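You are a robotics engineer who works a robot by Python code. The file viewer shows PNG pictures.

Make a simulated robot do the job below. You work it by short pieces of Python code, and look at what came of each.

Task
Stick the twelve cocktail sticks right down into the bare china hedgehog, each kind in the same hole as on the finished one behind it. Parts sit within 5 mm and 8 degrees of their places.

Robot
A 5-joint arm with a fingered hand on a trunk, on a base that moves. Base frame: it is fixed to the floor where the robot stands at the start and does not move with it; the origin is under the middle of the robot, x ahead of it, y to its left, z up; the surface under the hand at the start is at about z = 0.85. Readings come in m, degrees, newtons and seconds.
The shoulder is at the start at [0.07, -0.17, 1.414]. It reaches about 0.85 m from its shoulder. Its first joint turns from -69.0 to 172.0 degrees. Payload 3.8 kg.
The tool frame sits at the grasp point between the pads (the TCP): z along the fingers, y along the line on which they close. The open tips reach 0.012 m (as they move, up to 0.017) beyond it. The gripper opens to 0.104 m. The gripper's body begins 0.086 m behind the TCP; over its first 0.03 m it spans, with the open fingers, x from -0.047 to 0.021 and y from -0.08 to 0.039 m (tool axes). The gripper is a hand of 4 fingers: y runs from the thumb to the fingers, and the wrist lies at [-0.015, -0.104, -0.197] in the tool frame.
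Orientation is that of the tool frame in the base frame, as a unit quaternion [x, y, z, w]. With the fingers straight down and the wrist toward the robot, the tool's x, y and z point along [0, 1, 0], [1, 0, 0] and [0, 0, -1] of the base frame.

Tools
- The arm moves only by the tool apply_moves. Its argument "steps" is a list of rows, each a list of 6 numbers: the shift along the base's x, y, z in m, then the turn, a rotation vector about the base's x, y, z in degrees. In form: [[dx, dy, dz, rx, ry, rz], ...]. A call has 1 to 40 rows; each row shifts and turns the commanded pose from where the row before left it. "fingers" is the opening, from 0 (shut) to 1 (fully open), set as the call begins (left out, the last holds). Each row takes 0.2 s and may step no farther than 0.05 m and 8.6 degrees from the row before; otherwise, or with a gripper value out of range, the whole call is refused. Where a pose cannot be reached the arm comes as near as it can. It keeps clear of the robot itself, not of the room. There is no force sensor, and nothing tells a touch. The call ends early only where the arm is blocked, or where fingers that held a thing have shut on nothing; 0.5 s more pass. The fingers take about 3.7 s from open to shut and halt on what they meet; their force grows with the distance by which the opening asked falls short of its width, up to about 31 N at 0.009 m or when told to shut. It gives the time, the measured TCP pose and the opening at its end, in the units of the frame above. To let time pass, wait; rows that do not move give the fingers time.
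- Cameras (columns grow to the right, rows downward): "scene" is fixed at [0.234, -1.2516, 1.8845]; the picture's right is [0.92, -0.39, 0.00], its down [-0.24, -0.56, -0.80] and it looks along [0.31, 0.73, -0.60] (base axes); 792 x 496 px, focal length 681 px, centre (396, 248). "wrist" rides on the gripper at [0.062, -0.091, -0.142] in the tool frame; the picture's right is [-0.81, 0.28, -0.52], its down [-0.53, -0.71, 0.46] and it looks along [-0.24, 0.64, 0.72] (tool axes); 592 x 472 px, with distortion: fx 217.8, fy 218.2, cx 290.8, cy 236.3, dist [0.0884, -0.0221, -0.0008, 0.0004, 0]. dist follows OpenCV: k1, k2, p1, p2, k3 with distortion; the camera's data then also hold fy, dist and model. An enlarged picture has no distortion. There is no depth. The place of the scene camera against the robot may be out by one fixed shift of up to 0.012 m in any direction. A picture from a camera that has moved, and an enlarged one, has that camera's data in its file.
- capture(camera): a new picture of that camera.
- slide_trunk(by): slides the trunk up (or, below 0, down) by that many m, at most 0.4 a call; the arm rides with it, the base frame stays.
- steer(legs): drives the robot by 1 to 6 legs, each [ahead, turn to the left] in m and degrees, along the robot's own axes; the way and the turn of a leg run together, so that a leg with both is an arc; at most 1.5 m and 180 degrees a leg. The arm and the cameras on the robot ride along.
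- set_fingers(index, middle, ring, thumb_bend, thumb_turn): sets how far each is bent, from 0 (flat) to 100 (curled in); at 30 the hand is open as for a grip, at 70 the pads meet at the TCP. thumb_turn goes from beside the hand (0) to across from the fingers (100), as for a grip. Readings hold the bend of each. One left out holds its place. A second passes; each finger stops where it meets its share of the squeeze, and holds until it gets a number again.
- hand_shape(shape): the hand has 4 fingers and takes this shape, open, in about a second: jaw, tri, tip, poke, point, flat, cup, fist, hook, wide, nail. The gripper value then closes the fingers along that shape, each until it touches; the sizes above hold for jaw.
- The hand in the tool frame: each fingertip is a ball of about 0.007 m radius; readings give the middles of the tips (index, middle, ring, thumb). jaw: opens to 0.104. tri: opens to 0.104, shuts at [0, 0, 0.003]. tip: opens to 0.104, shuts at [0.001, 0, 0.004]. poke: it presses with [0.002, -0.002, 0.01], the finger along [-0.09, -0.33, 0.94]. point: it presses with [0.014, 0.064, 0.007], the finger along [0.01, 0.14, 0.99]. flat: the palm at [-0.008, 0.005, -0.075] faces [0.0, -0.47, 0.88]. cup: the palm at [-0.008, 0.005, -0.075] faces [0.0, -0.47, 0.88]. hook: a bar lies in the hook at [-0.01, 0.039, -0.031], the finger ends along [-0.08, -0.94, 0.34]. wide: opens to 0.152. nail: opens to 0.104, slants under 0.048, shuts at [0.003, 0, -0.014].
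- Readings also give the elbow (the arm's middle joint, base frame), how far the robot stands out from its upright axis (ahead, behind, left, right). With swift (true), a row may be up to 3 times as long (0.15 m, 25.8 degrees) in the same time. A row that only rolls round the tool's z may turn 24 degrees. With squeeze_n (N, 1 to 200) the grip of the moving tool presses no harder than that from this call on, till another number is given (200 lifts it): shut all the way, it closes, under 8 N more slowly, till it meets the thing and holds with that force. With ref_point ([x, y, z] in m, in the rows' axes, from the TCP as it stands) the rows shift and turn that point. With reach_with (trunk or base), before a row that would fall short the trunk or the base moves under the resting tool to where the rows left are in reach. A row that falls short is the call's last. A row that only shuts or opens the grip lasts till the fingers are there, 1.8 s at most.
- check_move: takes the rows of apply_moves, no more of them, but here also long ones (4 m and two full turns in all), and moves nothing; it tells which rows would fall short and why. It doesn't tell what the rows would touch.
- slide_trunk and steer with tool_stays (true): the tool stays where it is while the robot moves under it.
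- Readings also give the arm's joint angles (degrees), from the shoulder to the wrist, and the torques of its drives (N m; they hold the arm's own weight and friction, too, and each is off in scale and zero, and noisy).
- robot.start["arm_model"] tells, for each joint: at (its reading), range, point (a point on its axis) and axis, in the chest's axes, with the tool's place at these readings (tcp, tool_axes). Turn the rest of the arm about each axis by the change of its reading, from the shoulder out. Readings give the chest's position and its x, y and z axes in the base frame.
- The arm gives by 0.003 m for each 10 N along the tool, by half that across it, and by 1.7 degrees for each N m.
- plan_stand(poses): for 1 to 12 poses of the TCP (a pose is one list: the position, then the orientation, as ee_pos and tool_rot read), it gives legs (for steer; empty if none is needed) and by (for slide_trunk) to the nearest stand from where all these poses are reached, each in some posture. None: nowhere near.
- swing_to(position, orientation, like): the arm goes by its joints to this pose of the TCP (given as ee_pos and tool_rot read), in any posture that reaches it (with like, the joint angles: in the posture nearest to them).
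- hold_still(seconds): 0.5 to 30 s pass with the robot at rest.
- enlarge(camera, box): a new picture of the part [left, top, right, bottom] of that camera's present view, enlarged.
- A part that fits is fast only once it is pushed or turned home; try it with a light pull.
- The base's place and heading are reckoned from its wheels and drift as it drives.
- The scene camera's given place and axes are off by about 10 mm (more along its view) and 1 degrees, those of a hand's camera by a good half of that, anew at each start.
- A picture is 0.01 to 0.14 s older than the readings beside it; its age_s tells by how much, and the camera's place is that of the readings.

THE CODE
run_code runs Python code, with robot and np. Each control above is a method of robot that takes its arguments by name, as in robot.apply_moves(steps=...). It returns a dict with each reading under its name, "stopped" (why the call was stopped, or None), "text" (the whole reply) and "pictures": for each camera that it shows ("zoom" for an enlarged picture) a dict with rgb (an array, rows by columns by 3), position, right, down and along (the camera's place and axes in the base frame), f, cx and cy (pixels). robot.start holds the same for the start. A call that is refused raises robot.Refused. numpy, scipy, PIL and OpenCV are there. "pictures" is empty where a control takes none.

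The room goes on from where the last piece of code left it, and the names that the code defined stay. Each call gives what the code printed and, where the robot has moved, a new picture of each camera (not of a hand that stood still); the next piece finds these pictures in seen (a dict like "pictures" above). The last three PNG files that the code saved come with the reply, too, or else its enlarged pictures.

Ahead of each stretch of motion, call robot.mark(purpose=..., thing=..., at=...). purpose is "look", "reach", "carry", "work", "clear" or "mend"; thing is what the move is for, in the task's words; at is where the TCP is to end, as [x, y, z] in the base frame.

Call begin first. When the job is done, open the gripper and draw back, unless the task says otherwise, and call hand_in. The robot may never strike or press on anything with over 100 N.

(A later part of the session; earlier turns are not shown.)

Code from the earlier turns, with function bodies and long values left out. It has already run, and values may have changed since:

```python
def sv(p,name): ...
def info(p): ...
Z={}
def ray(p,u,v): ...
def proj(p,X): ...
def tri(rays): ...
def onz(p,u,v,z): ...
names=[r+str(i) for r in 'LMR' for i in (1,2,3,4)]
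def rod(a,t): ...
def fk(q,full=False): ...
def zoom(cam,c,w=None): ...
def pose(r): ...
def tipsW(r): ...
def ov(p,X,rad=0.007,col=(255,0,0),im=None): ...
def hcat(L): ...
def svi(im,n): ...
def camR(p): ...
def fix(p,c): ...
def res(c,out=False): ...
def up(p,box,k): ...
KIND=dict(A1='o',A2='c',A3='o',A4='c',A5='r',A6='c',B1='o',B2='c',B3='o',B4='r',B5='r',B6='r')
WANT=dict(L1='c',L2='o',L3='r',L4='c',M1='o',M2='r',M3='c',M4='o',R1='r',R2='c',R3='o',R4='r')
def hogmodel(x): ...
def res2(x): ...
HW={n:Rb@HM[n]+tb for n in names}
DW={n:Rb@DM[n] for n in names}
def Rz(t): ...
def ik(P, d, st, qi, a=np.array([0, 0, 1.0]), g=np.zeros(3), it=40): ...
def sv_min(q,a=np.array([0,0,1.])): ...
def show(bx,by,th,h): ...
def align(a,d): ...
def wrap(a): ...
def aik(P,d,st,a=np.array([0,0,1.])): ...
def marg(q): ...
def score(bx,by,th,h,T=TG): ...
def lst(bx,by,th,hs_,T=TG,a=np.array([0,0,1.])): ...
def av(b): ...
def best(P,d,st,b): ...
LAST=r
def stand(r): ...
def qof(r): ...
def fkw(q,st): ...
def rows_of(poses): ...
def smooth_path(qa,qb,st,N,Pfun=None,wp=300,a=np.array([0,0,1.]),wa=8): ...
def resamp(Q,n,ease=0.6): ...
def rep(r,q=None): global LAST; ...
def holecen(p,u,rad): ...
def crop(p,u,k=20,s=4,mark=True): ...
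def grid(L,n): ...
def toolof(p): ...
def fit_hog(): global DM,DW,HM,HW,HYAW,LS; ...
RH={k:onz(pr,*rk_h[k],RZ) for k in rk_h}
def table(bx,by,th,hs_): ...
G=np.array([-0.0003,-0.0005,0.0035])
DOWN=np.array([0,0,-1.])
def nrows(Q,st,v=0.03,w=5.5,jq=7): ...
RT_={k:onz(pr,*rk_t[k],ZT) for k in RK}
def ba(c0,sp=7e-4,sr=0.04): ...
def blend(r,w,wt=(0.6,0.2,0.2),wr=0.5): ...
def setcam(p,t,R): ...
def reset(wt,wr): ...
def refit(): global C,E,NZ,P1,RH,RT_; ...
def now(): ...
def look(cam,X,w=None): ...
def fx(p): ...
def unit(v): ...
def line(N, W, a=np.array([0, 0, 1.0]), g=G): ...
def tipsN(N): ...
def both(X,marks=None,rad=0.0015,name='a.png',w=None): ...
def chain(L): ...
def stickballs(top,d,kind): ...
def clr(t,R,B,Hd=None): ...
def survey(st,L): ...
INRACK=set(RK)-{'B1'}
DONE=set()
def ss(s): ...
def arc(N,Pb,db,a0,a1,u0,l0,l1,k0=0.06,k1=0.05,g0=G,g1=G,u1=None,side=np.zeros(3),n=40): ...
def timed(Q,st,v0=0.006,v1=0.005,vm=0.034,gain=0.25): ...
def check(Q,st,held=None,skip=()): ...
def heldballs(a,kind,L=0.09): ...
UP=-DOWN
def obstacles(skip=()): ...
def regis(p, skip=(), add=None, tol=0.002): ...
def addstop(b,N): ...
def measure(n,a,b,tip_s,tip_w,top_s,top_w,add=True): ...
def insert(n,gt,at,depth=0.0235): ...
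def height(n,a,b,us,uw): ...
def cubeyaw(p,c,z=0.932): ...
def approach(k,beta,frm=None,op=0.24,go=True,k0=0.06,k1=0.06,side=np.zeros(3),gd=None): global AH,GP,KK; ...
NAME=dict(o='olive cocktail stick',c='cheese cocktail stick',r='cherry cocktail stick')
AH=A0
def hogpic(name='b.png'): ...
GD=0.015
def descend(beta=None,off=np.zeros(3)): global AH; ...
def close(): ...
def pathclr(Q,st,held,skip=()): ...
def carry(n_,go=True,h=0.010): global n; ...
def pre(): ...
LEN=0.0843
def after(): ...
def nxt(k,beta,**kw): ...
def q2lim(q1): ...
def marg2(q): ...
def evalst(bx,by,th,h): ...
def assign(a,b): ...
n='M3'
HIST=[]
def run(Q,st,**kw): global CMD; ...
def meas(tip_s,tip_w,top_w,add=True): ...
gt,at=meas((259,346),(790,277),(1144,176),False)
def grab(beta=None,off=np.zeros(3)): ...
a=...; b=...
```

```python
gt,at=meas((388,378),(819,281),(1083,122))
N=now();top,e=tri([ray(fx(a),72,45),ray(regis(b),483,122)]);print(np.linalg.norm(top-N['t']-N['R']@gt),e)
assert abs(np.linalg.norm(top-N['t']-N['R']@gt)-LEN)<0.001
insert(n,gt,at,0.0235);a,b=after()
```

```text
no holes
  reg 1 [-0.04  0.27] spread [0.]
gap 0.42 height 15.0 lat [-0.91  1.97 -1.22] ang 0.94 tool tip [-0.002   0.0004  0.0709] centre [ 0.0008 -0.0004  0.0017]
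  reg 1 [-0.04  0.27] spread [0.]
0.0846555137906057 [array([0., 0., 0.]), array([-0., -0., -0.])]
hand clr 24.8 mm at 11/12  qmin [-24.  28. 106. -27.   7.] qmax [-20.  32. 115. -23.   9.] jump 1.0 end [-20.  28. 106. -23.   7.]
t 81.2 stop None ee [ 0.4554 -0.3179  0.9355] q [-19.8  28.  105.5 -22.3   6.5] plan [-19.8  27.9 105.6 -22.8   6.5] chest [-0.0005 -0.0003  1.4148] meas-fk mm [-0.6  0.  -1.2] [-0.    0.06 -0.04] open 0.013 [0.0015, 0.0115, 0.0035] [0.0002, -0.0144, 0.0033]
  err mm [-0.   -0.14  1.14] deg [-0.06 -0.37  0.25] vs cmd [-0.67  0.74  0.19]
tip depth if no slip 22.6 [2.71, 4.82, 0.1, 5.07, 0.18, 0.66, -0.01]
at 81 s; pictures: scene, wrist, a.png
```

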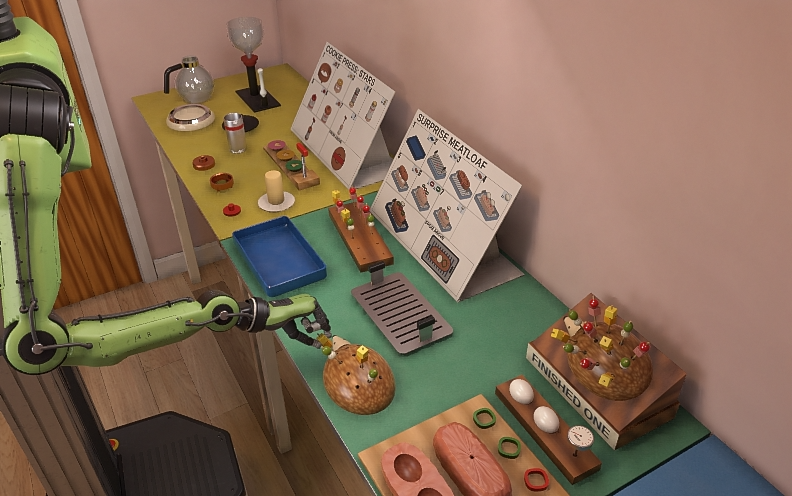

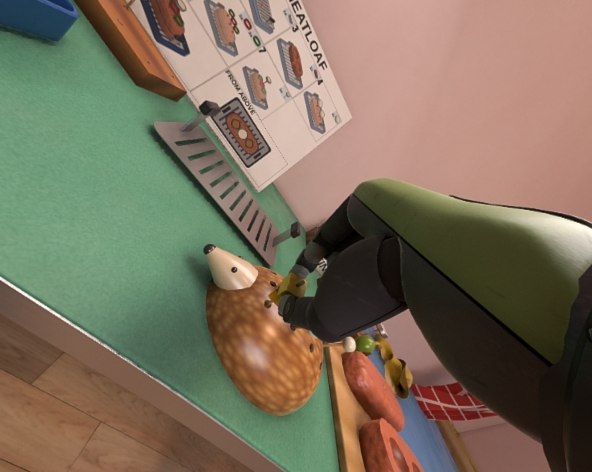

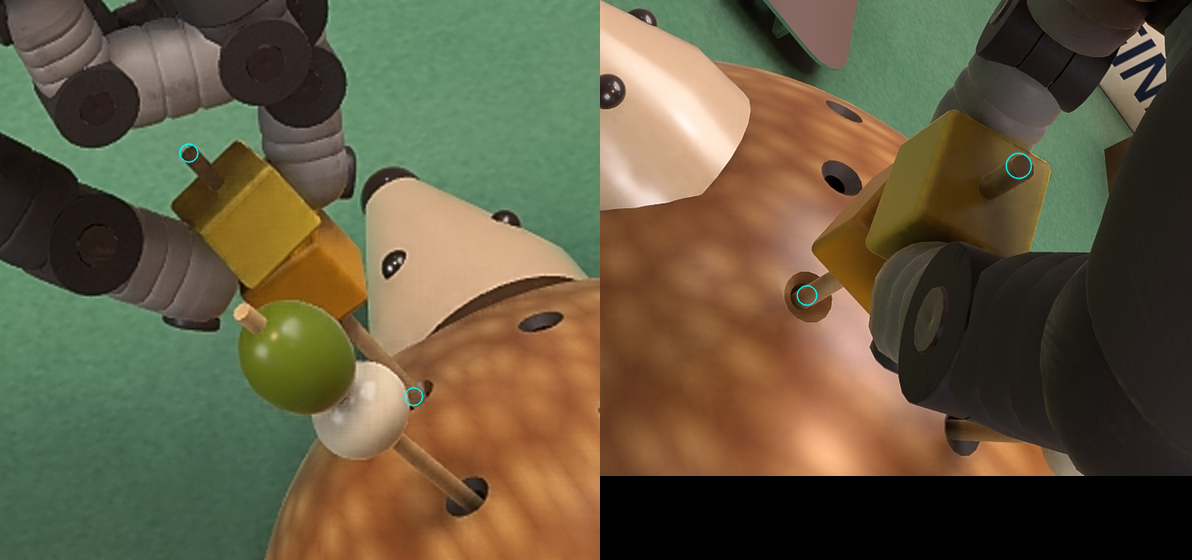

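```python
def survey2(st,L):
    for n_,be in L:
        if n_ in names:P=HW[n_]+DW[n_]*(LS-GD);d=-DW[n_];u=-d
        else:d=unit(RH[n_]-RT_[n_]);P=RT_[n_]+d*GD;u=UP
        m,q=best(P-0.0035*d,d,st,be);m2,q2=best(P+0.04*u,d,st,be)
        if q is None or q2 is None:print(n_,be,'no');continue
        t,R=fkw(q,st);print(n_,be,q.round(0),q2.round(0),'yaw %d'%np.degrees(np.arctan2(R[1,1],R[0,1])),'m %.0f %.0f'%(m,m2))
for s_,th in[(0.0,15),(0.015,15)]:
    print('==',s_,th);st2=(np.array([s_,s_*0.13,1.4145]),Rz(th))
    survey2(st2,[('M1',0),('R3',0),('R3',15),('R2',-15),('R2',-5),('L4',-15),('L4',-5),('M2',0),('M2',15),('L3',0),('L3',15),('R1',0),('R4',15),('R4',25),('A3',0),('B3',15),('A4',-5),('A5',0),('A6',-15),('A6',-5),('B4',25),('B5',15),('B6',15),('B6',25)])
print(RT_['A6']-RH['A6'],RT_['B6']-RH['B6']);cubeyaw(Z['rack12'],[(83,116),(130,150),(181,113),(137,85)]);cubeyaw(Z['rack12'],[(195,350),(248,386),(299,347),(248,314)])
```

```text
== 0.0 15
M1 0 [-15.  39. 110. -65.  28.] [-14.  40. 116. -73.  30.] yaw 0 m 27 27
R3 0 [ 29.  34.  55. -96.  50.] [ 33.  35.  55. -98.  46.] yaw -66 m 19 17
R3 15 [ 29.  33.  55. -92.  22.] [ 33.  34.  55. -94.  19.] yaw -41 m 23 21
R2 -15 [ 14.  33.  81. -94.  61.] [ 18.  34.  82. -98.  58.] yaw -58 m 21 17
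R2 -5 [ 18.  32.  76. -94.  43.] [ 22.  33.  77. -98.  40.] yaw -47 m 21 17
L4 -15 [-25.  54.  49.  49.  94.] [-27.  58.  46.  59.  90.] yaw -13 m 12 15
L4 -5 [-28.  56.  54.  47.  79.] [-30.  61.  50.  58.  73.] yaw 0 m 12 15
M2 0 [-11.  43. 106. -81.  73.] [ -7.  43. 110. -93.  77.] yaw -45 m 11 9
M2 15 [-12.  43. 107. -74.  41.] [ -9.  44. 111. -85.  46.] yaw -15 m 15 13
L3 0 [-39.  65.  72.  41.  37.] [-48.  77.  72.  51.  23.] yaw 50 m 12 5
L3 15 [-39.  64.  72.  44.  10.] [-48.  75.  72.  54.  -3.] yaw 73 m 13 6
R1 0 [ 14.  28.  84. -90.   8.] [ 18.  27.  85. -94.   5.] yaw -11 m 25 21
R4 15 no
R4 25 no
A3 0 [ 25.  -4.  70. -57. -11.] [ 26.  -4.  77. -64. -11.] yaw 25 m 19 19
B3 15 [ 33.  -2.  57. -48. -23.] [ 33.  -2.  64. -55. -23.] yaw 34 m 21 21
A4 -5 [ 27.  -6.  67. -53.   3.] [ 27.  -6.  74. -60.   3.] yaw 14 m 17 17
A5 0 [ 33. -10.  57. -52. -18.] [ 33. -11.  64. -60. -18.] yaw 34 m 13 12
A6 -15 [ 41. -11.  41. -48.   8.] [ 40. -12.  51. -57.   7.] yaw 16 m 12 11
A6 -5 [ 45. -12.  35. -48.  -8.] [ 43. -13.  47. -58. -10.] yaw 30 m 11 10
B4 25 [ 38.  -6.  47. -44. -40.] [ 37.  -6.  56. -52. -40.] yaw 49 m 17 17
B5 15 [ 52.  -8.  23. -38. -30.] [ 47.  -9.  40. -50. -31.] yaw 45 m 5 14
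B6 15 no
B6 25 [ 48. -13.  26. -30. -54.] [ 43. -13.  42. -42. -56.] yaw 65 m 8 10
== 0.015 15
M1 0 [-19.  41. 112. -65.  30.] [-17.  42. 119. -73.  32.] yaw 1 m 26 25
R3 0 [ 27.  35.  59. -99.  54.] [  30.   36.   59. -101.   50.] yaw -69 m 16 14
R3 15 [ 26.  34.  59. -95.  25.] [ 30.  35.  59. -97.  22.] yaw -44 m 20 18
R2 -15 [ 12.  34.  84. -96.  64.] [  16.   34.   85. -100.   61.] yaw -60 m 19 15
R2 -5 [ 15.  33.  80. -96.  46.] [  19.   33.   81. -100.   43.] yaw -49 m 19 15
L4 -15 [-26.  54.  48.  53.  92.] [-28.  58.  45.  63.  87.] yaw -10 m 14 16
L4 -5 [-29.  56.  52.  51.  75.] [-31.  61.  49.  62.  70.] yaw 5 m 14 15
M2 0 [-14.  44. 108. -82.  76.] [-10.  44. 113. -96.  81.] yaw -46 m 9 7
M2 15 [-16.  45. 109. -74.  44.] [-12.  45. 114. -86.  49.] yaw -15 m 13 11
L3 0 [-41.  66.  71.  44.  33.] [-52.  80.  73.  53.  16.] yaw 56 m 11 3
L3 15 [-42.  65.  72.  47.   6.] [-52.  78.  72.  56.  -8.] yaw 77 m 12 4
R1 0 [ 11.  29.  88. -91.  11.] [ 15.  28.  89. -96.   8.] yaw -12 m 24 19
R4 15 no
R4 25 [ 43.  36.  26. -82.  14.] [ 47.  38.  25. -83.   9.] yaw -45 m 8 7
A3 0 [ 23.  -4.  75. -59. -12.] [ 23.  -4.  81. -66. -12.] yaw 25 m 19 19
B3 15 [ 30.  -3.  62. -50. -23.] [ 30.  -3.  70. -57. -24.] yaw 34 m 20 20
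A4 -5 [ 24.  -6.  72. -55.   3.] [ 24.  -7.  78. -62.   2.] yaw 15 m 17 16
A5 0 [ 30. -11.  62. -55. -19.] [ 30. -11.  69. -62. -20.] yaw 35 m 9 7
A6 -15 [ 37. -12.  49. -52.   6.] [ 36. -13.  57. -60.   5.] yaw 17 m 11 9
A6 -5 [ 40. -13.  44. -53. -10.] [ 39. -13.  53. -61. -11.] yaw 32 m 10 10
B4 25 [ 34.  -7.  54. -47. -41.] [ 34.  -7.  62. -55. -41.] yaw 50 m 16 16
B5 15 [ 44.  -9.  37. -45. -31.] [ 42.  -9.  48. -54. -32.] yaw 46 m 14 14
B6 15 [ 46. -12.  30. -37. -42.] [ 43. -13.  44. -48. -43.] yaw 56 m 11 10
B6 25 [ 41. -13.  38. -36. -56.] [ 39. -14.  49. -45. -57.] yaw 66 m 10 7
[0.0026 0.0031 0.0639] [-0.0032  0.0018  0.0638]
[0.0175 0.0175 0.0152 0.0163] [16.6236 32.5338 19.6064 25.7082]
[0.0176 0.0171 0.0166 0.0166] [18.9547 32.4524 19.9069 29.2838]
at 81 s; pictures: none, as the robot has not moved
```

```python
DONE.add('L1');N=now();st2=(np.array([0.015,0.002,N['st'][0][2]]),Rz(15));k='A3';d=unit(RH[k]-RT_[k]);m,q2=best(RT_[k]-d*0.045,d,st2,10);t,R=fkw(q2,N['st']);print(t,q2)
Qd,em=arc(N,t+R@G,R@av(10),AH,av(10),DW['L1'],0.026,0.002,k0=0.05,k1=0.04,u1=unit(np.array([-0.6,-0.8,0.2])));c=check(Qd,N['st'],skip=['L1']);Q=timed(Qd,N['st'],0.008,0.012)
tx=robot.check_move(steps=rows_of([fkw(q,N['st']) for q in Q]))['text'];assert em<1e-4 and c>0.01 and tx.startswith('every')
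robot.mark(purpose='clear',thing='cheese cocktail stick',at=list(N['t']+DW['L1']*0.026));rep(robot.apply_moves(steps=[[0]*6],fingers=0.24));assert LAST['opening']>0.018
robot.mark(purpose='reach',thing=NAME['o'],at=list(RT_[k]+d*0.0115));run(Q,N['st']);AH=av(10);KK=k;GP=(RT_[k]+d*GD,d)
r=robot.steer(legs=[[0.015,15]]);rep(r);print(r['text'])
N=now();a,b=both(RT_[k]+[0,0,0.03],[RT_[j] for j in INRACK]+list(RH.values())+list(tipsN(N)));Z['wt']=look('wrist',RH['A4']+[0.02,0,0.02],230)
svi(ov(fx(Z['wt']),np.array([RT_[j] for j in INRACK]+list(RH.values())),0.001,(0,255,255)),'c.png');hogpic();
```

```text
[ 0.6174 -0.1139  0.9831] [ 23.0254  -5.6817  85.2731 -68.8347 -30.6253]
hand clr 25.4 mm at 0/53  qmin [-23.  -6.  85. -70. -31.] qmax [ 23.  31. 118. -22.   8.] jump 2.1 end [ 23.  -6.  85. -69. -31.]
t 82.5 stop None ee [ 0.4564 -0.3184  0.9361] q [-19.8  28.  105.4 -22.3   6.5] plan None chest [ 0.0002 -0.0001  1.4145] meas-fk mm [ 0.2 -0.4  0.8] [-0.09  0.02 -0.02] open 0.0262 [-0.0005, 0.02, 0.0037] [-0.0001, -0.0203, 0.0032]
t 85.8 stop None ee [ 0.6175 -0.1134  0.9831] q [ 22.9  -5.7  85.5 -69.1 -30.5] plan [ 23.   -5.7  85.3 -68.8 -30.6] chest [0.0002 0.0001 1.4146] meas-fk mm [ 0.5 -0.2  0.6] [0.13 0.06 0.04] open 0.0269 [-0.0005, 0.02, 0.0037] [-0.0001, -0.0203, 0.0032]
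  err mm [-0.49  0.51 -0.55] deg [ 0.1   0.26 -0.06] vs cmd [-1.17  1.25 -0.36]
t 87.2 stop None ee [0.641  0.0517 0.9828] q [ 22.9  -5.7  85.5 -69.  -30.4] plan None chest [0.0155 0.0017 1.4146] meas-fk mm [-0.  -1.3 -0.2] [-0.08  0.06 -0.05] open 0.0269 [-0.0005, 0.02, 0.0037] [-0.0001, -0.0203, 0.0032]
clock: 87.2
ee_pos: [0.641, 0.0517, 0.9828]
tool_rot: [0.411, 0.903, -0.046, 0.113]
opening: 0.0269
shape: tip
bend: [60.0, 93.0, 95.0, 60.0, 100.0]
fingertips: [[-0.0005, 0.02, 0.0037], [-0.0079, -0.0039, -0.048], [-0.0247, -0.0071, -0.0558], [-0.0001, -0.0203, 0.0032]]
joint angles: [22.9, -5.7, 0.0, 85.5, 0.0, -69.0, -30.4]
joint torques: [12.66, -2.71, 0.13, 6.61, 0.18, 0.73, 0.01]
elbow: [0.2701, -0.0686, 1.1133]
trunk travel left (down, up): [-0.867, 0.073]
robot x, y, heading: [0.017, 0.002, 15.1]
stands out: [0.659, 0.272, 0.309, 0.309]
chest position: [0.0155, 0.0017, 1.4146]
chest axes: [[0.9656, 0.2599, 0.0005], [-0.2599, 0.9656, 0.0005], [-0.0003, -0.0006, 1.0]]
at 87 s; pictures: scene, wrist, a.png, c.png, b.png
```

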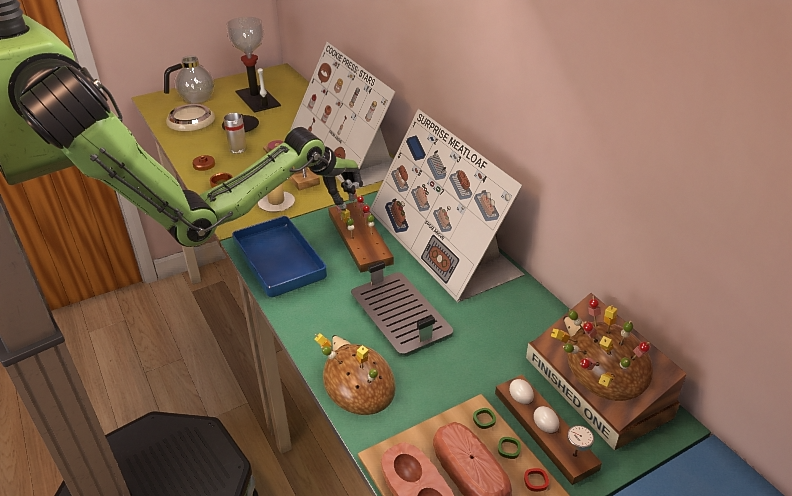

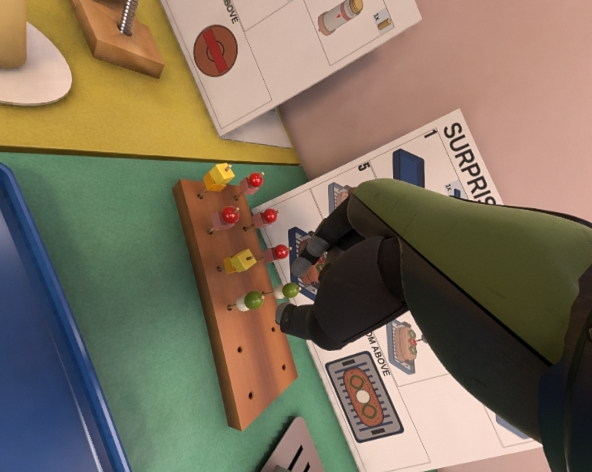

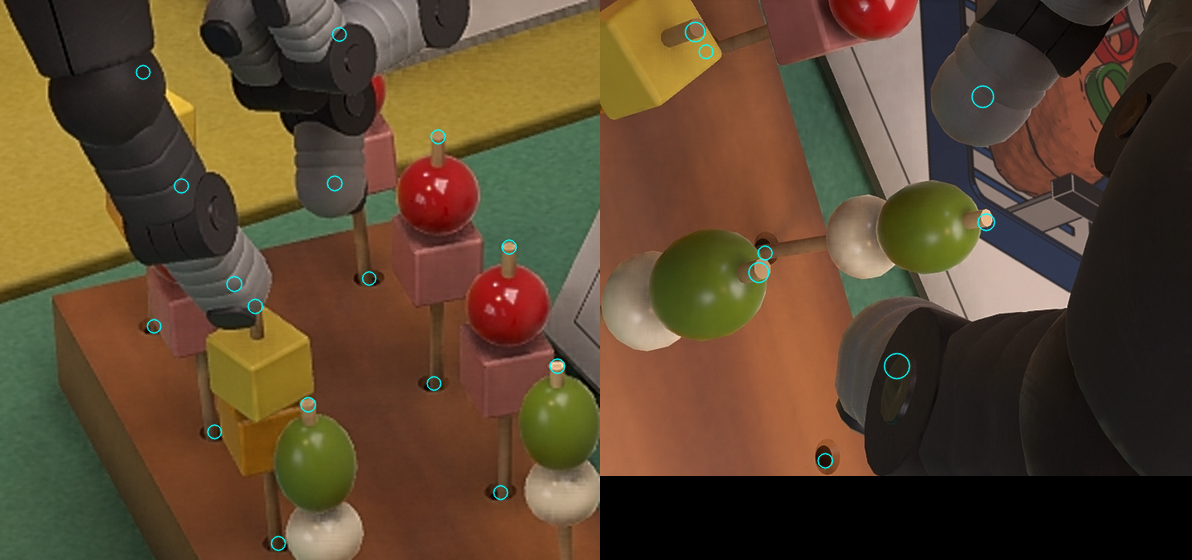

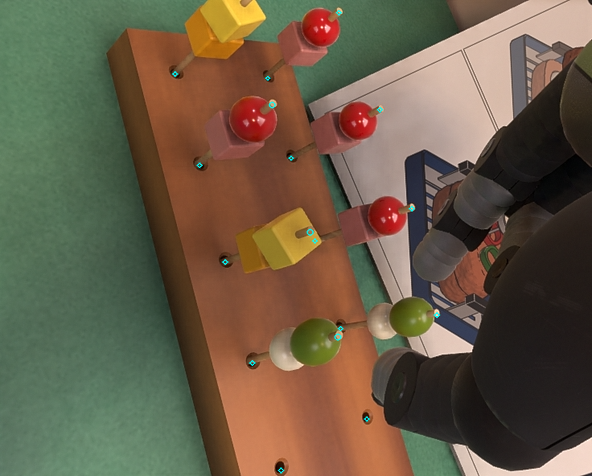

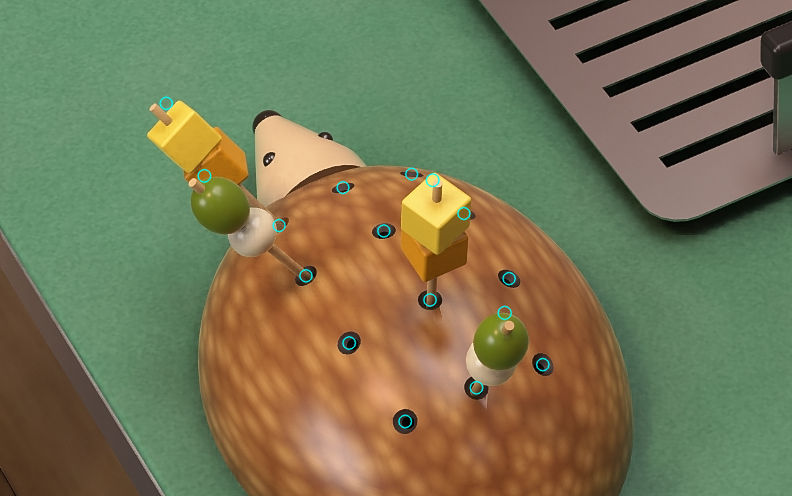

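```python
N=now();CMD=N['t'].copy();d=GP[1];P=GP[0];Q=line(N,[(P-0.02*d,d,2),(P-0.004*d,d,2),(P,d,1)],AH,G);c=check(Q,N['st'],skip=[KK])
cm=robot.check_move(steps=rows_of([fkw(q,N['st']) for q in Q]));print(cm['text'],P);ft=np.array(eval(cm['text'].split('frame): ')[1]));assert np.linalg.norm((ft[0]+ft[3])/2-P)<0.003 and c>0.002
print(robot.check_move(steps=[[0.05,0,0,0,0,0]])['text'],tipsN(N))
if grab(): carry('R3',h=0.012,go=False)
```

```text
hand clr 5.7 mm at 5/6  qmin [ 22.  -6.  76. -69. -30.] qmax [ 23.  -5.  86. -58. -30.] jump 3.6 end [ 22.  -5.  76. -58. -30.]
every row is in reach
fingertips at the last pose, as now bent (base frame): [[0.66, 0.062, 0.922], [0.638, 0.05, 0.975], [0.645, 0.037, 0.986], [0.629, 0.036, 0.923]] [0.6448 0.0496 0.923 ]
would fall short: row 1 (row 1: the arm can't take that pose from this posture; short by 0.011 m and 1.0 degrees; no clear posture reaches the last pose from here; it does with the base 0.1 m ahead and 0.0 to the left and the trunk moved by -0.15; it does with the tool turned by [-1.0, -15.0, 2.0] degrees about the base axes; with reach_with the robot looks for a place from which the rows are in reach)
fingertips at the last pose, as now bent (base frame): [[0.706, 0.065, 0.979], [0.685, 0.052, 1.031], [0.692, 0.039, 1.043], [0.676, 0.039, 0.98]] [[0.6571 0.0649 0.9797]
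 [0.6264 0.0387 0.9797]]
hand clr 5.7 mm at 5/6  qmin [ 22.  -6.  76. -69. -30.] qmax [ 23.  -5.  86. -58. -30.] jump 3.6 end [ 22.  -5.  76. -58. -30.]
t 88.5 stop None ee [0.6449 0.0481 0.9253] q [ 22.1  -4.8  75.4 -58.1 -29.4] plan [ 22.   -4.9  75.5 -57.9 -29.6] chest [0.0154 0.002  1.4144] meas-fk mm [ 0.4 -0.4 -0.7] [0.02 0.01 0.17] open 0.0269 [-0.0005, 0.02, 0.0037] [-0.0001, -0.0203, 0.0032]
  err mm [ 0.14 -1.7  -0.44] deg [-0.09  0.25 -0.22] vs cmd [ 0.14 -1.7  -0.44]
item in tool - G [ 1.2  1.  -0.8] yaw 40
NOT CLOSED
at 89 s; pictures: scene, wrist, a.png
```

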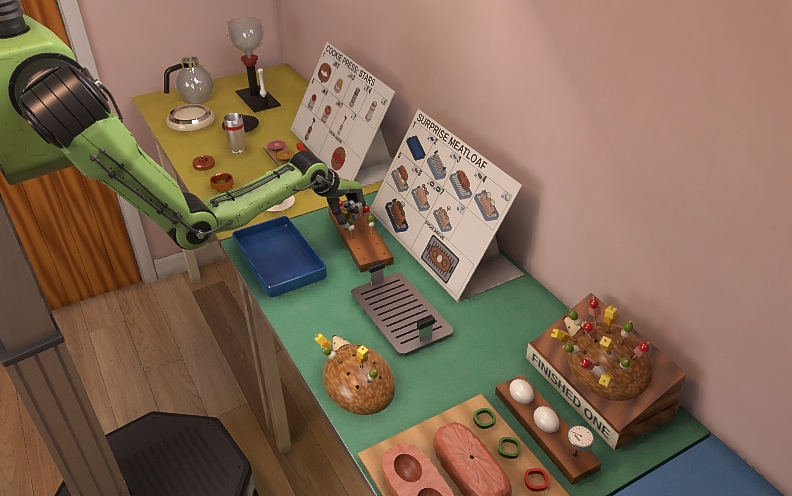

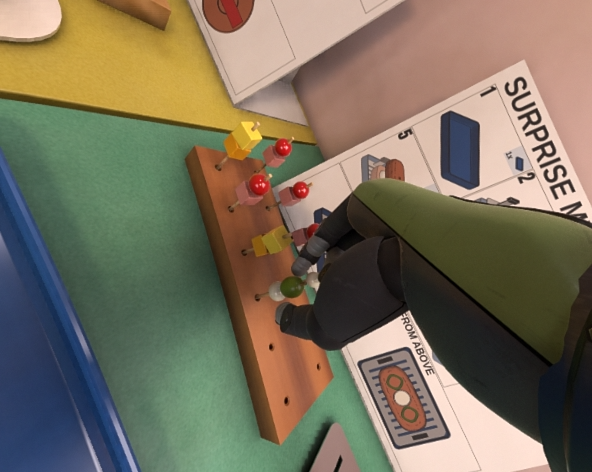

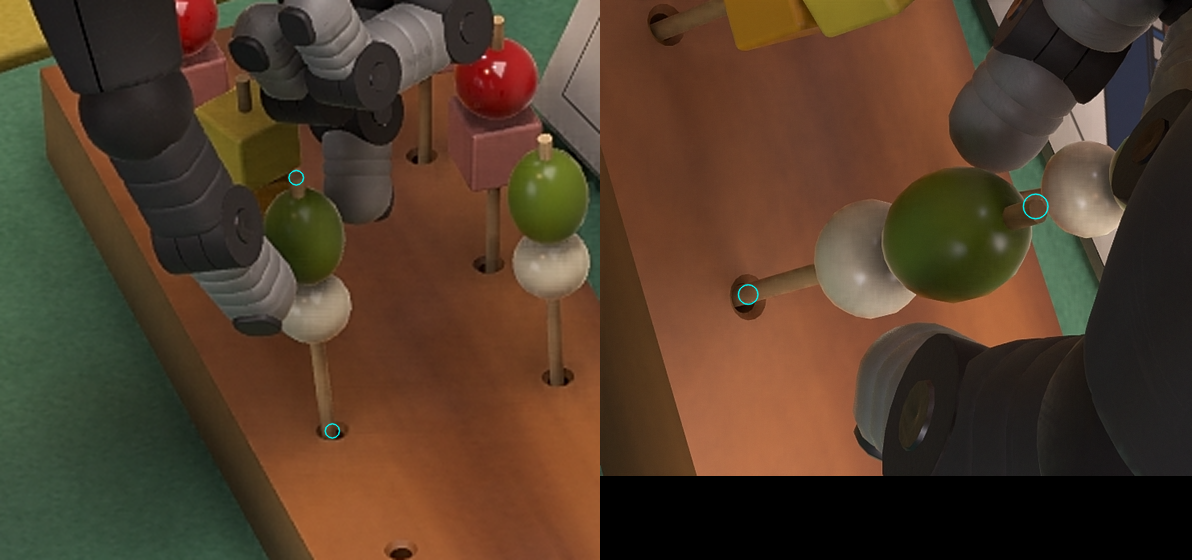

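```python
close();assert 0.009<LAST['opening']<0.016
both(RT_[KK]+DOWN*0.025,[RT_[KK],RH[KK]],name='c.png')
a,b=carry('R3',h=0.012)
```

```text
t 90.0 stop None ee [0.645  0.0481 0.9256] q [ 22.1  -4.8  75.5 -58.1 -29.4] plan None chest [0.0153 0.002  1.4144] meas-fk mm [ 0.2 -0.5 -1.1] [-0.01  0.11  0.18] open 0.0147 [0.0009, 0.0128, 0.0044] [-0.0003, -0.0151, 0.0017]
54 (0.03, 0.09, 0.05, 0.03) 0.020094827651530613
hand clr 7.1 mm at 0/53 stick clr 20.1 at 0 qmin [  22.   -5.   58. -101.  -30.] qmax [ 33.  35.  89. -58.  31.] jump 2.8 end [ 31.  35.  58. -98.  31.]
tip path [[0.649, 0.045, 0.854], [0.649, 0.045, 0.877], [0.65, 0.032, 0.908], [0.651, -0.024, 0.933], [0.646, -0.11, 0.946], [0.628, -0.207, 0.951], [0.598, -0.299, 0.948], [0.566, -0.366, 0.938], [0.546, -0.392, 0.921]]
27 every row is in reach
t 95.7 stop None ee [ 0.5756 -0.394   0.9781] q [ 30.2  35.2  58.9 -98.5  31.5] plan [ 30.7  35.2  58.1 -98.4  31.4] chest [0.0153 0.0018 1.4145] meas-fk mm [-0.7  0.4 -0. ] [0.03 0.23 0.06] open 0.0141 [0.0014, 0.0116, 0.0028] [0.0013, -0.0142, 0.0028]
  err mm [-0.5   1.28 -0.18] deg [-0.11 -0.17  0.29] vs cmd [-0.17 -0.39 -0.06]
expected tip [218. 400.] [791. 274.]
at 96 s; pictures: scene, wrist, c.png, a.png
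```

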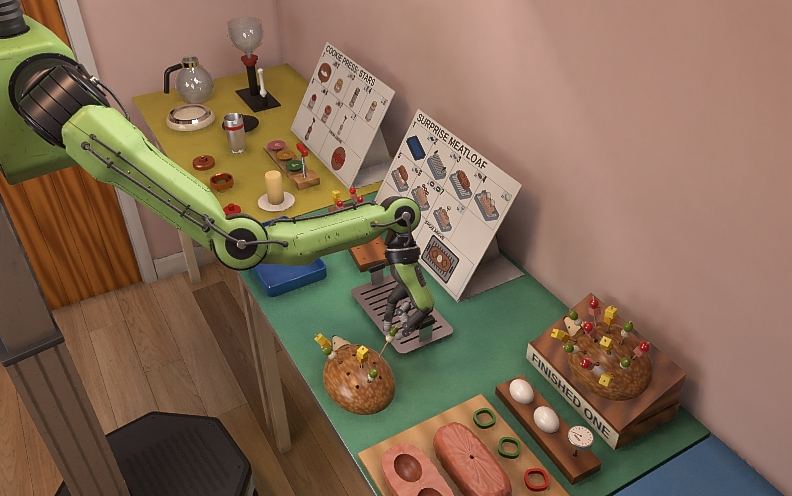

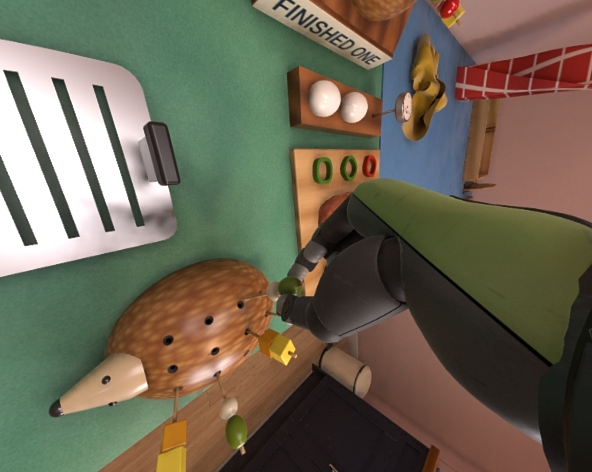

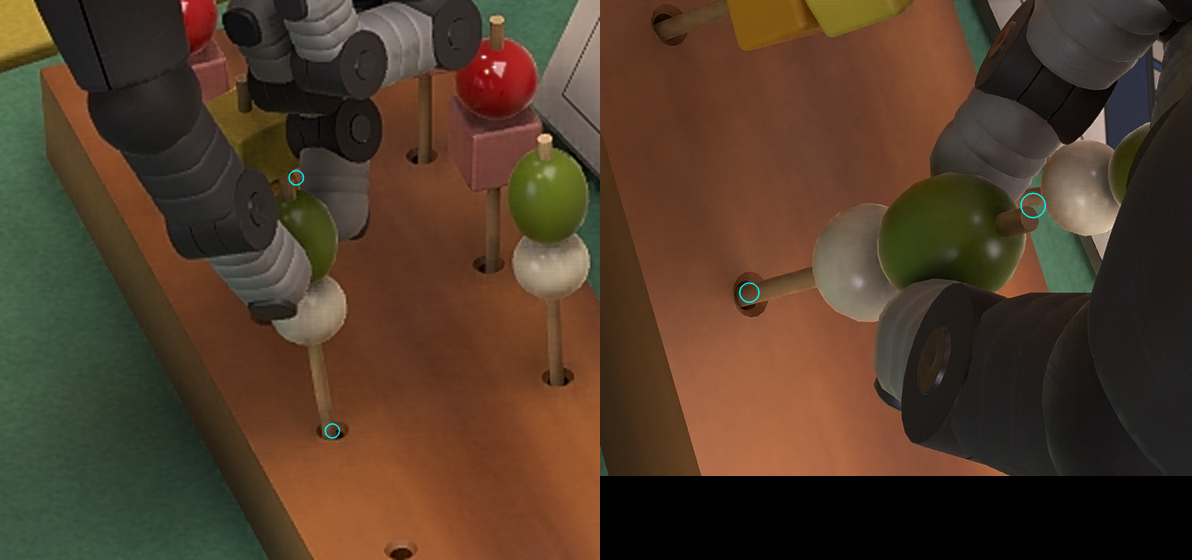

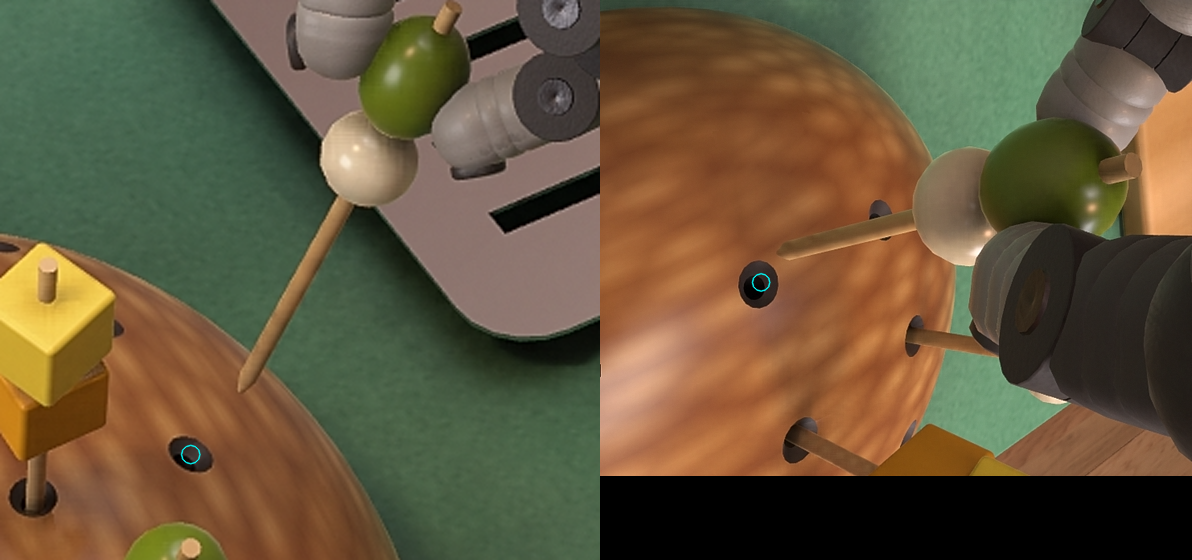

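```python
def insert(n,gt,at,depth=0.0235):
    N=now();h=(N['t']+N['R']@gt-HW[n])@DW[n];d=-DW[n]
    p,R=fkw(N['q'],N['st']);g=R.T@N['R']@gt;a_=R.T@N['R']@at
    Q=line(N,[(HW[n]-d*0.004,d,3),(HW[n]-d*0.001,d,1),(HW[n]+d*0.004,d,2),(HW[n]+d*(depth-0.004),d,3),(HW[n]+d*depth,d,2)],a_,g);c=check(Q,N['st'])
    tx=robot.check_move(steps=rows_of([fkw(q,N['st']) for q in Q]))['text'];assert c>0.001 and tx.startswith('every') and np.abs(np.diff(Q,axis=0)).max()<5,tx
    robot.mark(purpose='work',thing=NAME[WANT[n]]+', right down into the hedgehog',at=list(fkw(Q[-1],N['st'])[0]))
    return run(Q,N['st'])
gt,at=meas((240,393),(777,253),(1133,165),False);insert(n,gt,at);a,b=after()
```

```text
no holes
  reg 2 [-0.67 -0.54] spread [0.9 0.9]
gap 0.9 height 12.5 lat [ 3.14  2.08 -1.53] ang 2.74 tool tip [0.0156 0.0017 0.0702] centre [ 0.0022 -0.0011  0.0023]
hand clr 22.2 mm at 11/12  qmin [ 29.  34.  54. -98.  30.] qmax [ 32.  35.  59. -96.  32.] jump 1.6 end [ 29.  34.  54. -96.  32.]
t 98.2 stop None ee [ 0.5589 -0.3959  0.9467] q [ 29.4  34.2  53.8 -95.8  32.2] plan [ 29.2  34.2  54.1 -95.8  32.5] chest [0.0154 0.0021 1.4145] meas-fk mm [-0.3  0.  -0.5] [-0.05  0.06 -0.01] open 0.0122 [0.0003, 0.0114, 0.0038] [0.001, -0.0135, 0.0018]
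  err mm [ 0.42 -0.72  1.12] deg [0.04 0.21 0.05] vs cmd [ 0.25 -1.11  1.06]
tip depth if no slip 22.3 [9.84, 6.94, 0.05, 4.19, 0.16, -0.39, 0.04]
at 98 s; pictures: scene, wrist, a.png
```

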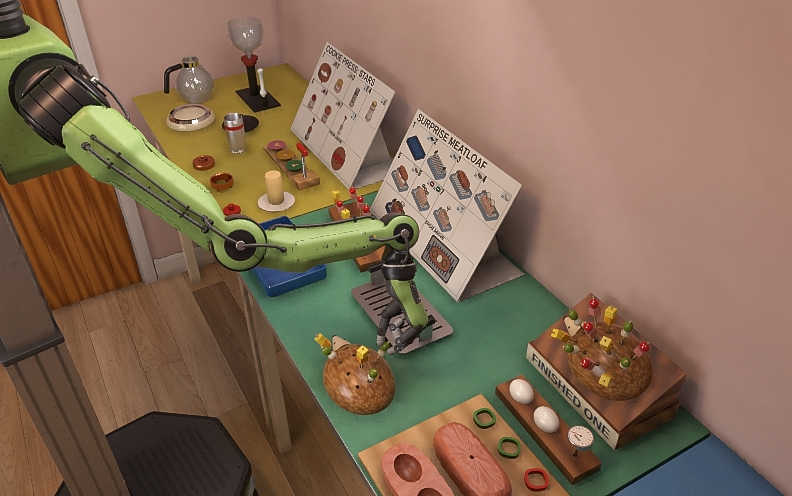

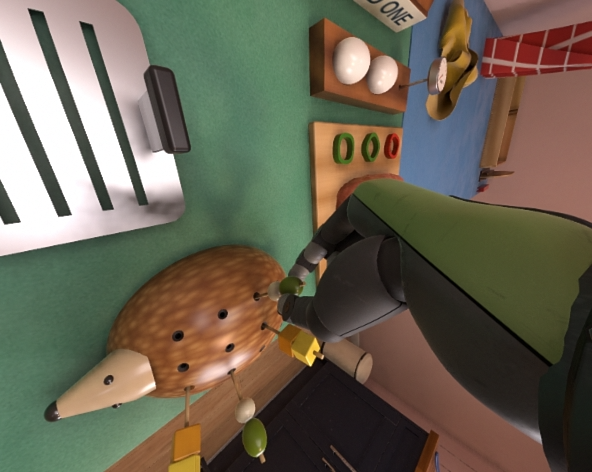

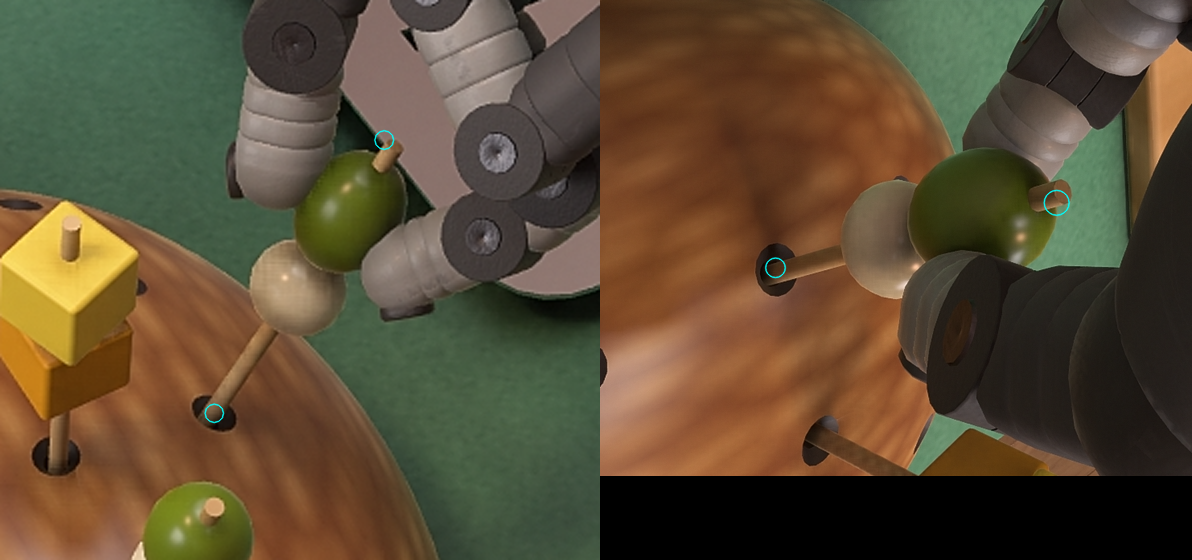

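```python
def meas(tip_s,tip_w,top_w,use=None,hole_w=None):
    N=now();qa=fx(a);use=use or [n]
    if hole_w is None:qb=regis(b,skip=[m for m in names if m not in use])
    else:
        qb=fx(b);e=(np.array(hole_w)-[600,0]-proj(qb,HW[n]))*((HW[n]-qb['position'])@qb['along'])/qb['f'];qb['position']=qb['position']-e[0]*qb['right']-e[1]*qb['down'];print('reg',e*1e3)
    tip,e=tri([ray(qa,*tip_s),ray(qb,tip_w[0]-600,tip_w[1])])
    o,dd=ray(qb,top_w[0]-600,top_w[1]);m=(tip-o)@dd;top=o+dd*(m-np.sqrt(LEN**2-((tip-o)@(tip-o)-m*m)));d=unit(tip-top);v=tip-HW[n];h=v@DW[n]
    print('gap',(np.linalg.norm(e[0])*2e3).round(2),'height %.1f'%(h*1e3),'lat',((v-h*DW[n])*1e3).round(2),'ang %.2f'%np.degrees(np.arccos(-d@DW[n])),'tool tip',N['R'].T@(tip-N['t']),'centre',N['R'].T@(top+d*GD-N['t']))
    assert np.linalg.norm(e[0])<4e-4 and np.linalg.norm(N['R'].T@(top+d*GD-N['t'])-G)<0.005
    return N['R'].T@(tip-N['t']),N['R'].T@d
LEN=0.0846
nxt('B3',0)
```

```text
ik 1.7823105430602745e-06
hand clr 17.1 mm at 52/53  qmin [  28.   -1.   54. -103.    3.] qmax [ 33.  35.  84. -59.  33.] jump 2.2 end [ 30.  -1.  68. -59.   3.]
grasp q [ 31.  -1.  61. -52.   3.] 1.437917980010374e-09 yaw 13 clr 26.1
22 every row is in reach
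t 99.7 stop None ee [ 0.5588 -0.3963  0.9457] q [ 29.2  34.1  53.8 -95.7  32.4] plan None chest [0.0153 0.0018 1.4144] meas-fk mm [ 0.8 -0.7  0.6] [-0.06  0.03  0.07] open 0.0251 [-0.0006, 0.0201, 0.0044] [0.001, -0.0204, 0.0026]
t 104.6 stop None ee [0.693  0.0403 0.9571] q [ 30.3  -1.1  68.2 -59.1   3.2] plan [ 30.5  -1.2  68.1 -59.    2.9] chest [0.0153 0.002  1.4144] meas-fk mm [-0.2  0.2 -0.1] [ 0.03  0.03 -0.05] open 0.0252 [-0.0006, 0.0201, 0.0044] [0.001, -0.0204, 0.0026]
  err mm [-1.53 -0.62 -1.62] deg [ 0.14  0.21 -0.25] vs cmd [-1.28 -1.73 -0.56]
at 105 s; pictures: scene, wrist, a.png, b.png
```

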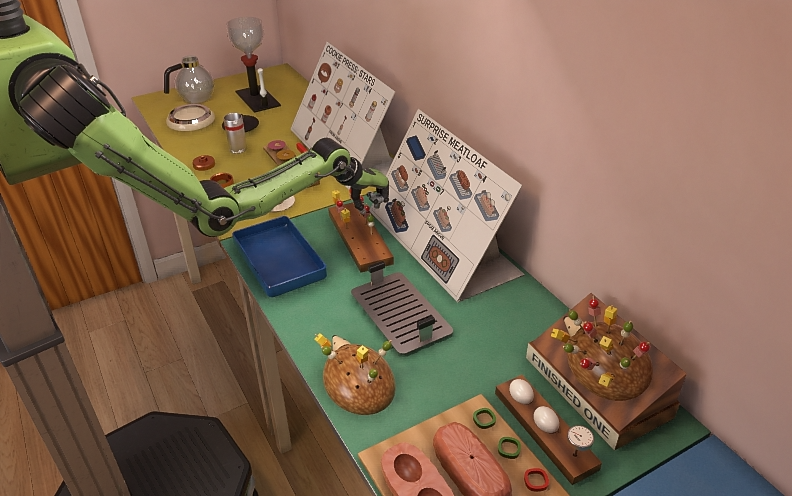

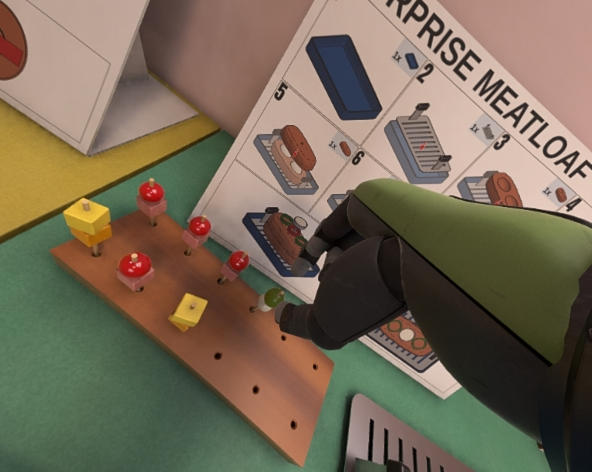

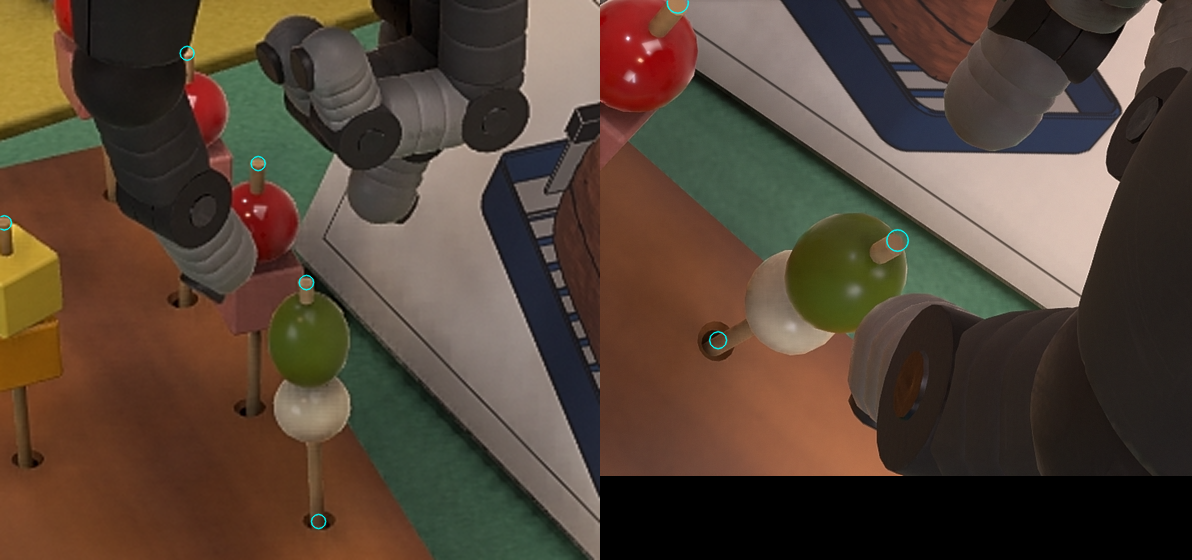

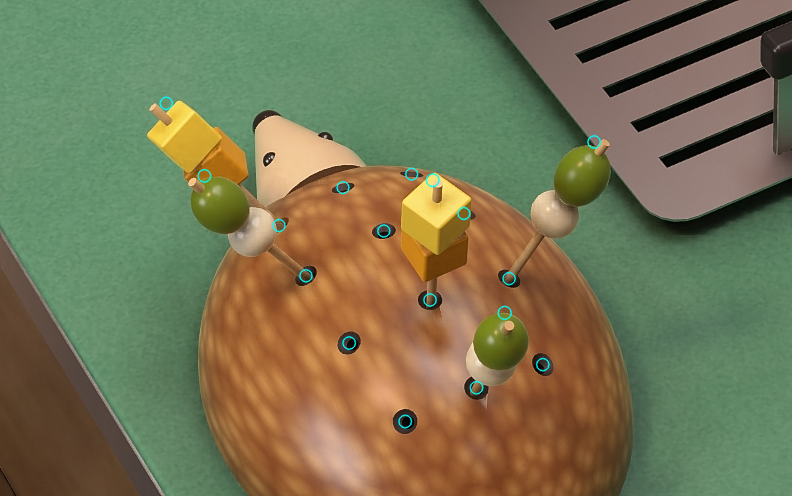

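```python
HIST=[np.zeros(3)]+HIST[-4:]
def dev():return 0.6*(HIST[-1]-np.mean(HIST[-9:],0))
def descend(beta=None,off=np.zeros(3)):
    global AH
    if beta is not None:AH=av(beta)
    N=now();d=GP[1];P=RT_[KK]+d*GD+off;P2=P+dev();Q=line(N,[(P2-0.02*d,d,2),(P2-0.004*d,d,2),(P2,d,1)],AH,G);assert check(Q,N['st'],skip=[KK])>0.0005;r=run(Q,N['st']);N=now()
    print('item in tool - G',((N['R'].T@(P-N['t'])-G)*1e3).round(1),'yaw %.0f'%np.degrees(np.arctan2(N['R'][1,1],N['R'][0,1])));return N['R'].T@(P-N['t'])-G
if grab(): a,b=carry('M1',h=0.012)
```

```text
hand clr 26.2 mm at 5/6  qmin [ 30.  -1.  61. -59.   3.] qmax [ 31.  -1.  68. -52.   3.] jump 1.9 end [ 31.  -1.  61. -52.   3.]
t 106.0 stop None ee [0.6959 0.0427 0.9266] q [ 30.8  -1.3  61.1 -52.    2.6] plan [ 30.7  -1.2  61.2 -52.3   2.8] chest [0.0153 0.002  1.4145] meas-fk mm [ 0.1 -0.9 -0.6] [-0.02  0.06  0.11] open 0.0252 [-0.0006, 0.0201, 0.0044] [0.001, -0.0204, 0.0026]
  err mm [0.76 1.19 0.56] deg [-0.02 -0.24  0.24] vs cmd [-0.51 -0.54 -0.  ]
item in tool - G [-0.7 -0.3  0.2] yaw 14
t 107.3 stop None ee [0.6957 0.0423 0.9264] q [ 30.7  -1.3  61.1 -52.    2.6] plan None chest [0.0152 0.002  1.4144] meas-fk mm [ 0.8 -1.1  0.3] [-0.08  0.04 -0.05] open 0.015 [0.0016, 0.0114, 0.0031] [0.0001, -0.0153, 0.0026]
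54 (0.03, 0.09, 0.05, 0) 0.02319841536145618
hand clr 25.3 mm at 0/53 stick clr 23.2 at 48 qmin [-18.  -1.  61. -86.   2.] qmax [ 31.  42. 122. -52.  33.] jump 2.4 end [-18.  42. 118. -72.  32.]
tip path [[0.698, 0.048, 0.854], [0.698, 0.048, 0.876], [0.692, 0.038, 0.908], [0.667, -0.007, 0.933], [0.628, -0.076, 0.947], [0.584, -0.156, 0.951], [0.543, -0.232, 0.947], [0.512, -0.291, 0.936], [0.501, -0.32, 0.918]]
22 every row is in reach
t 112.0 stop None ee [ 0.4998 -0.2968  0.9794] q [-17.5  41.8 118.2 -72.1  32.5] plan [-17.7  41.8 118.4 -72.2  32.4] chest [0.0152 0.0017 1.4144] meas-fk mm [ 0.2 -1.6  1. ] [ 0.09  0.07 -0.01] open 0.0147 [0.0016, 0.0114, 0.0031] [0.0001, -0.0153, 0.0026]
  err mm [ 1.69  0.53 -0.06] deg [ 0.18 -0.19 -0.12] vs cmd [ 0.56 -0.3  -0.76]
expected tip [343. 425.] [820. 268.]
at 112 s; pictures: scene, wrist, a.png
```

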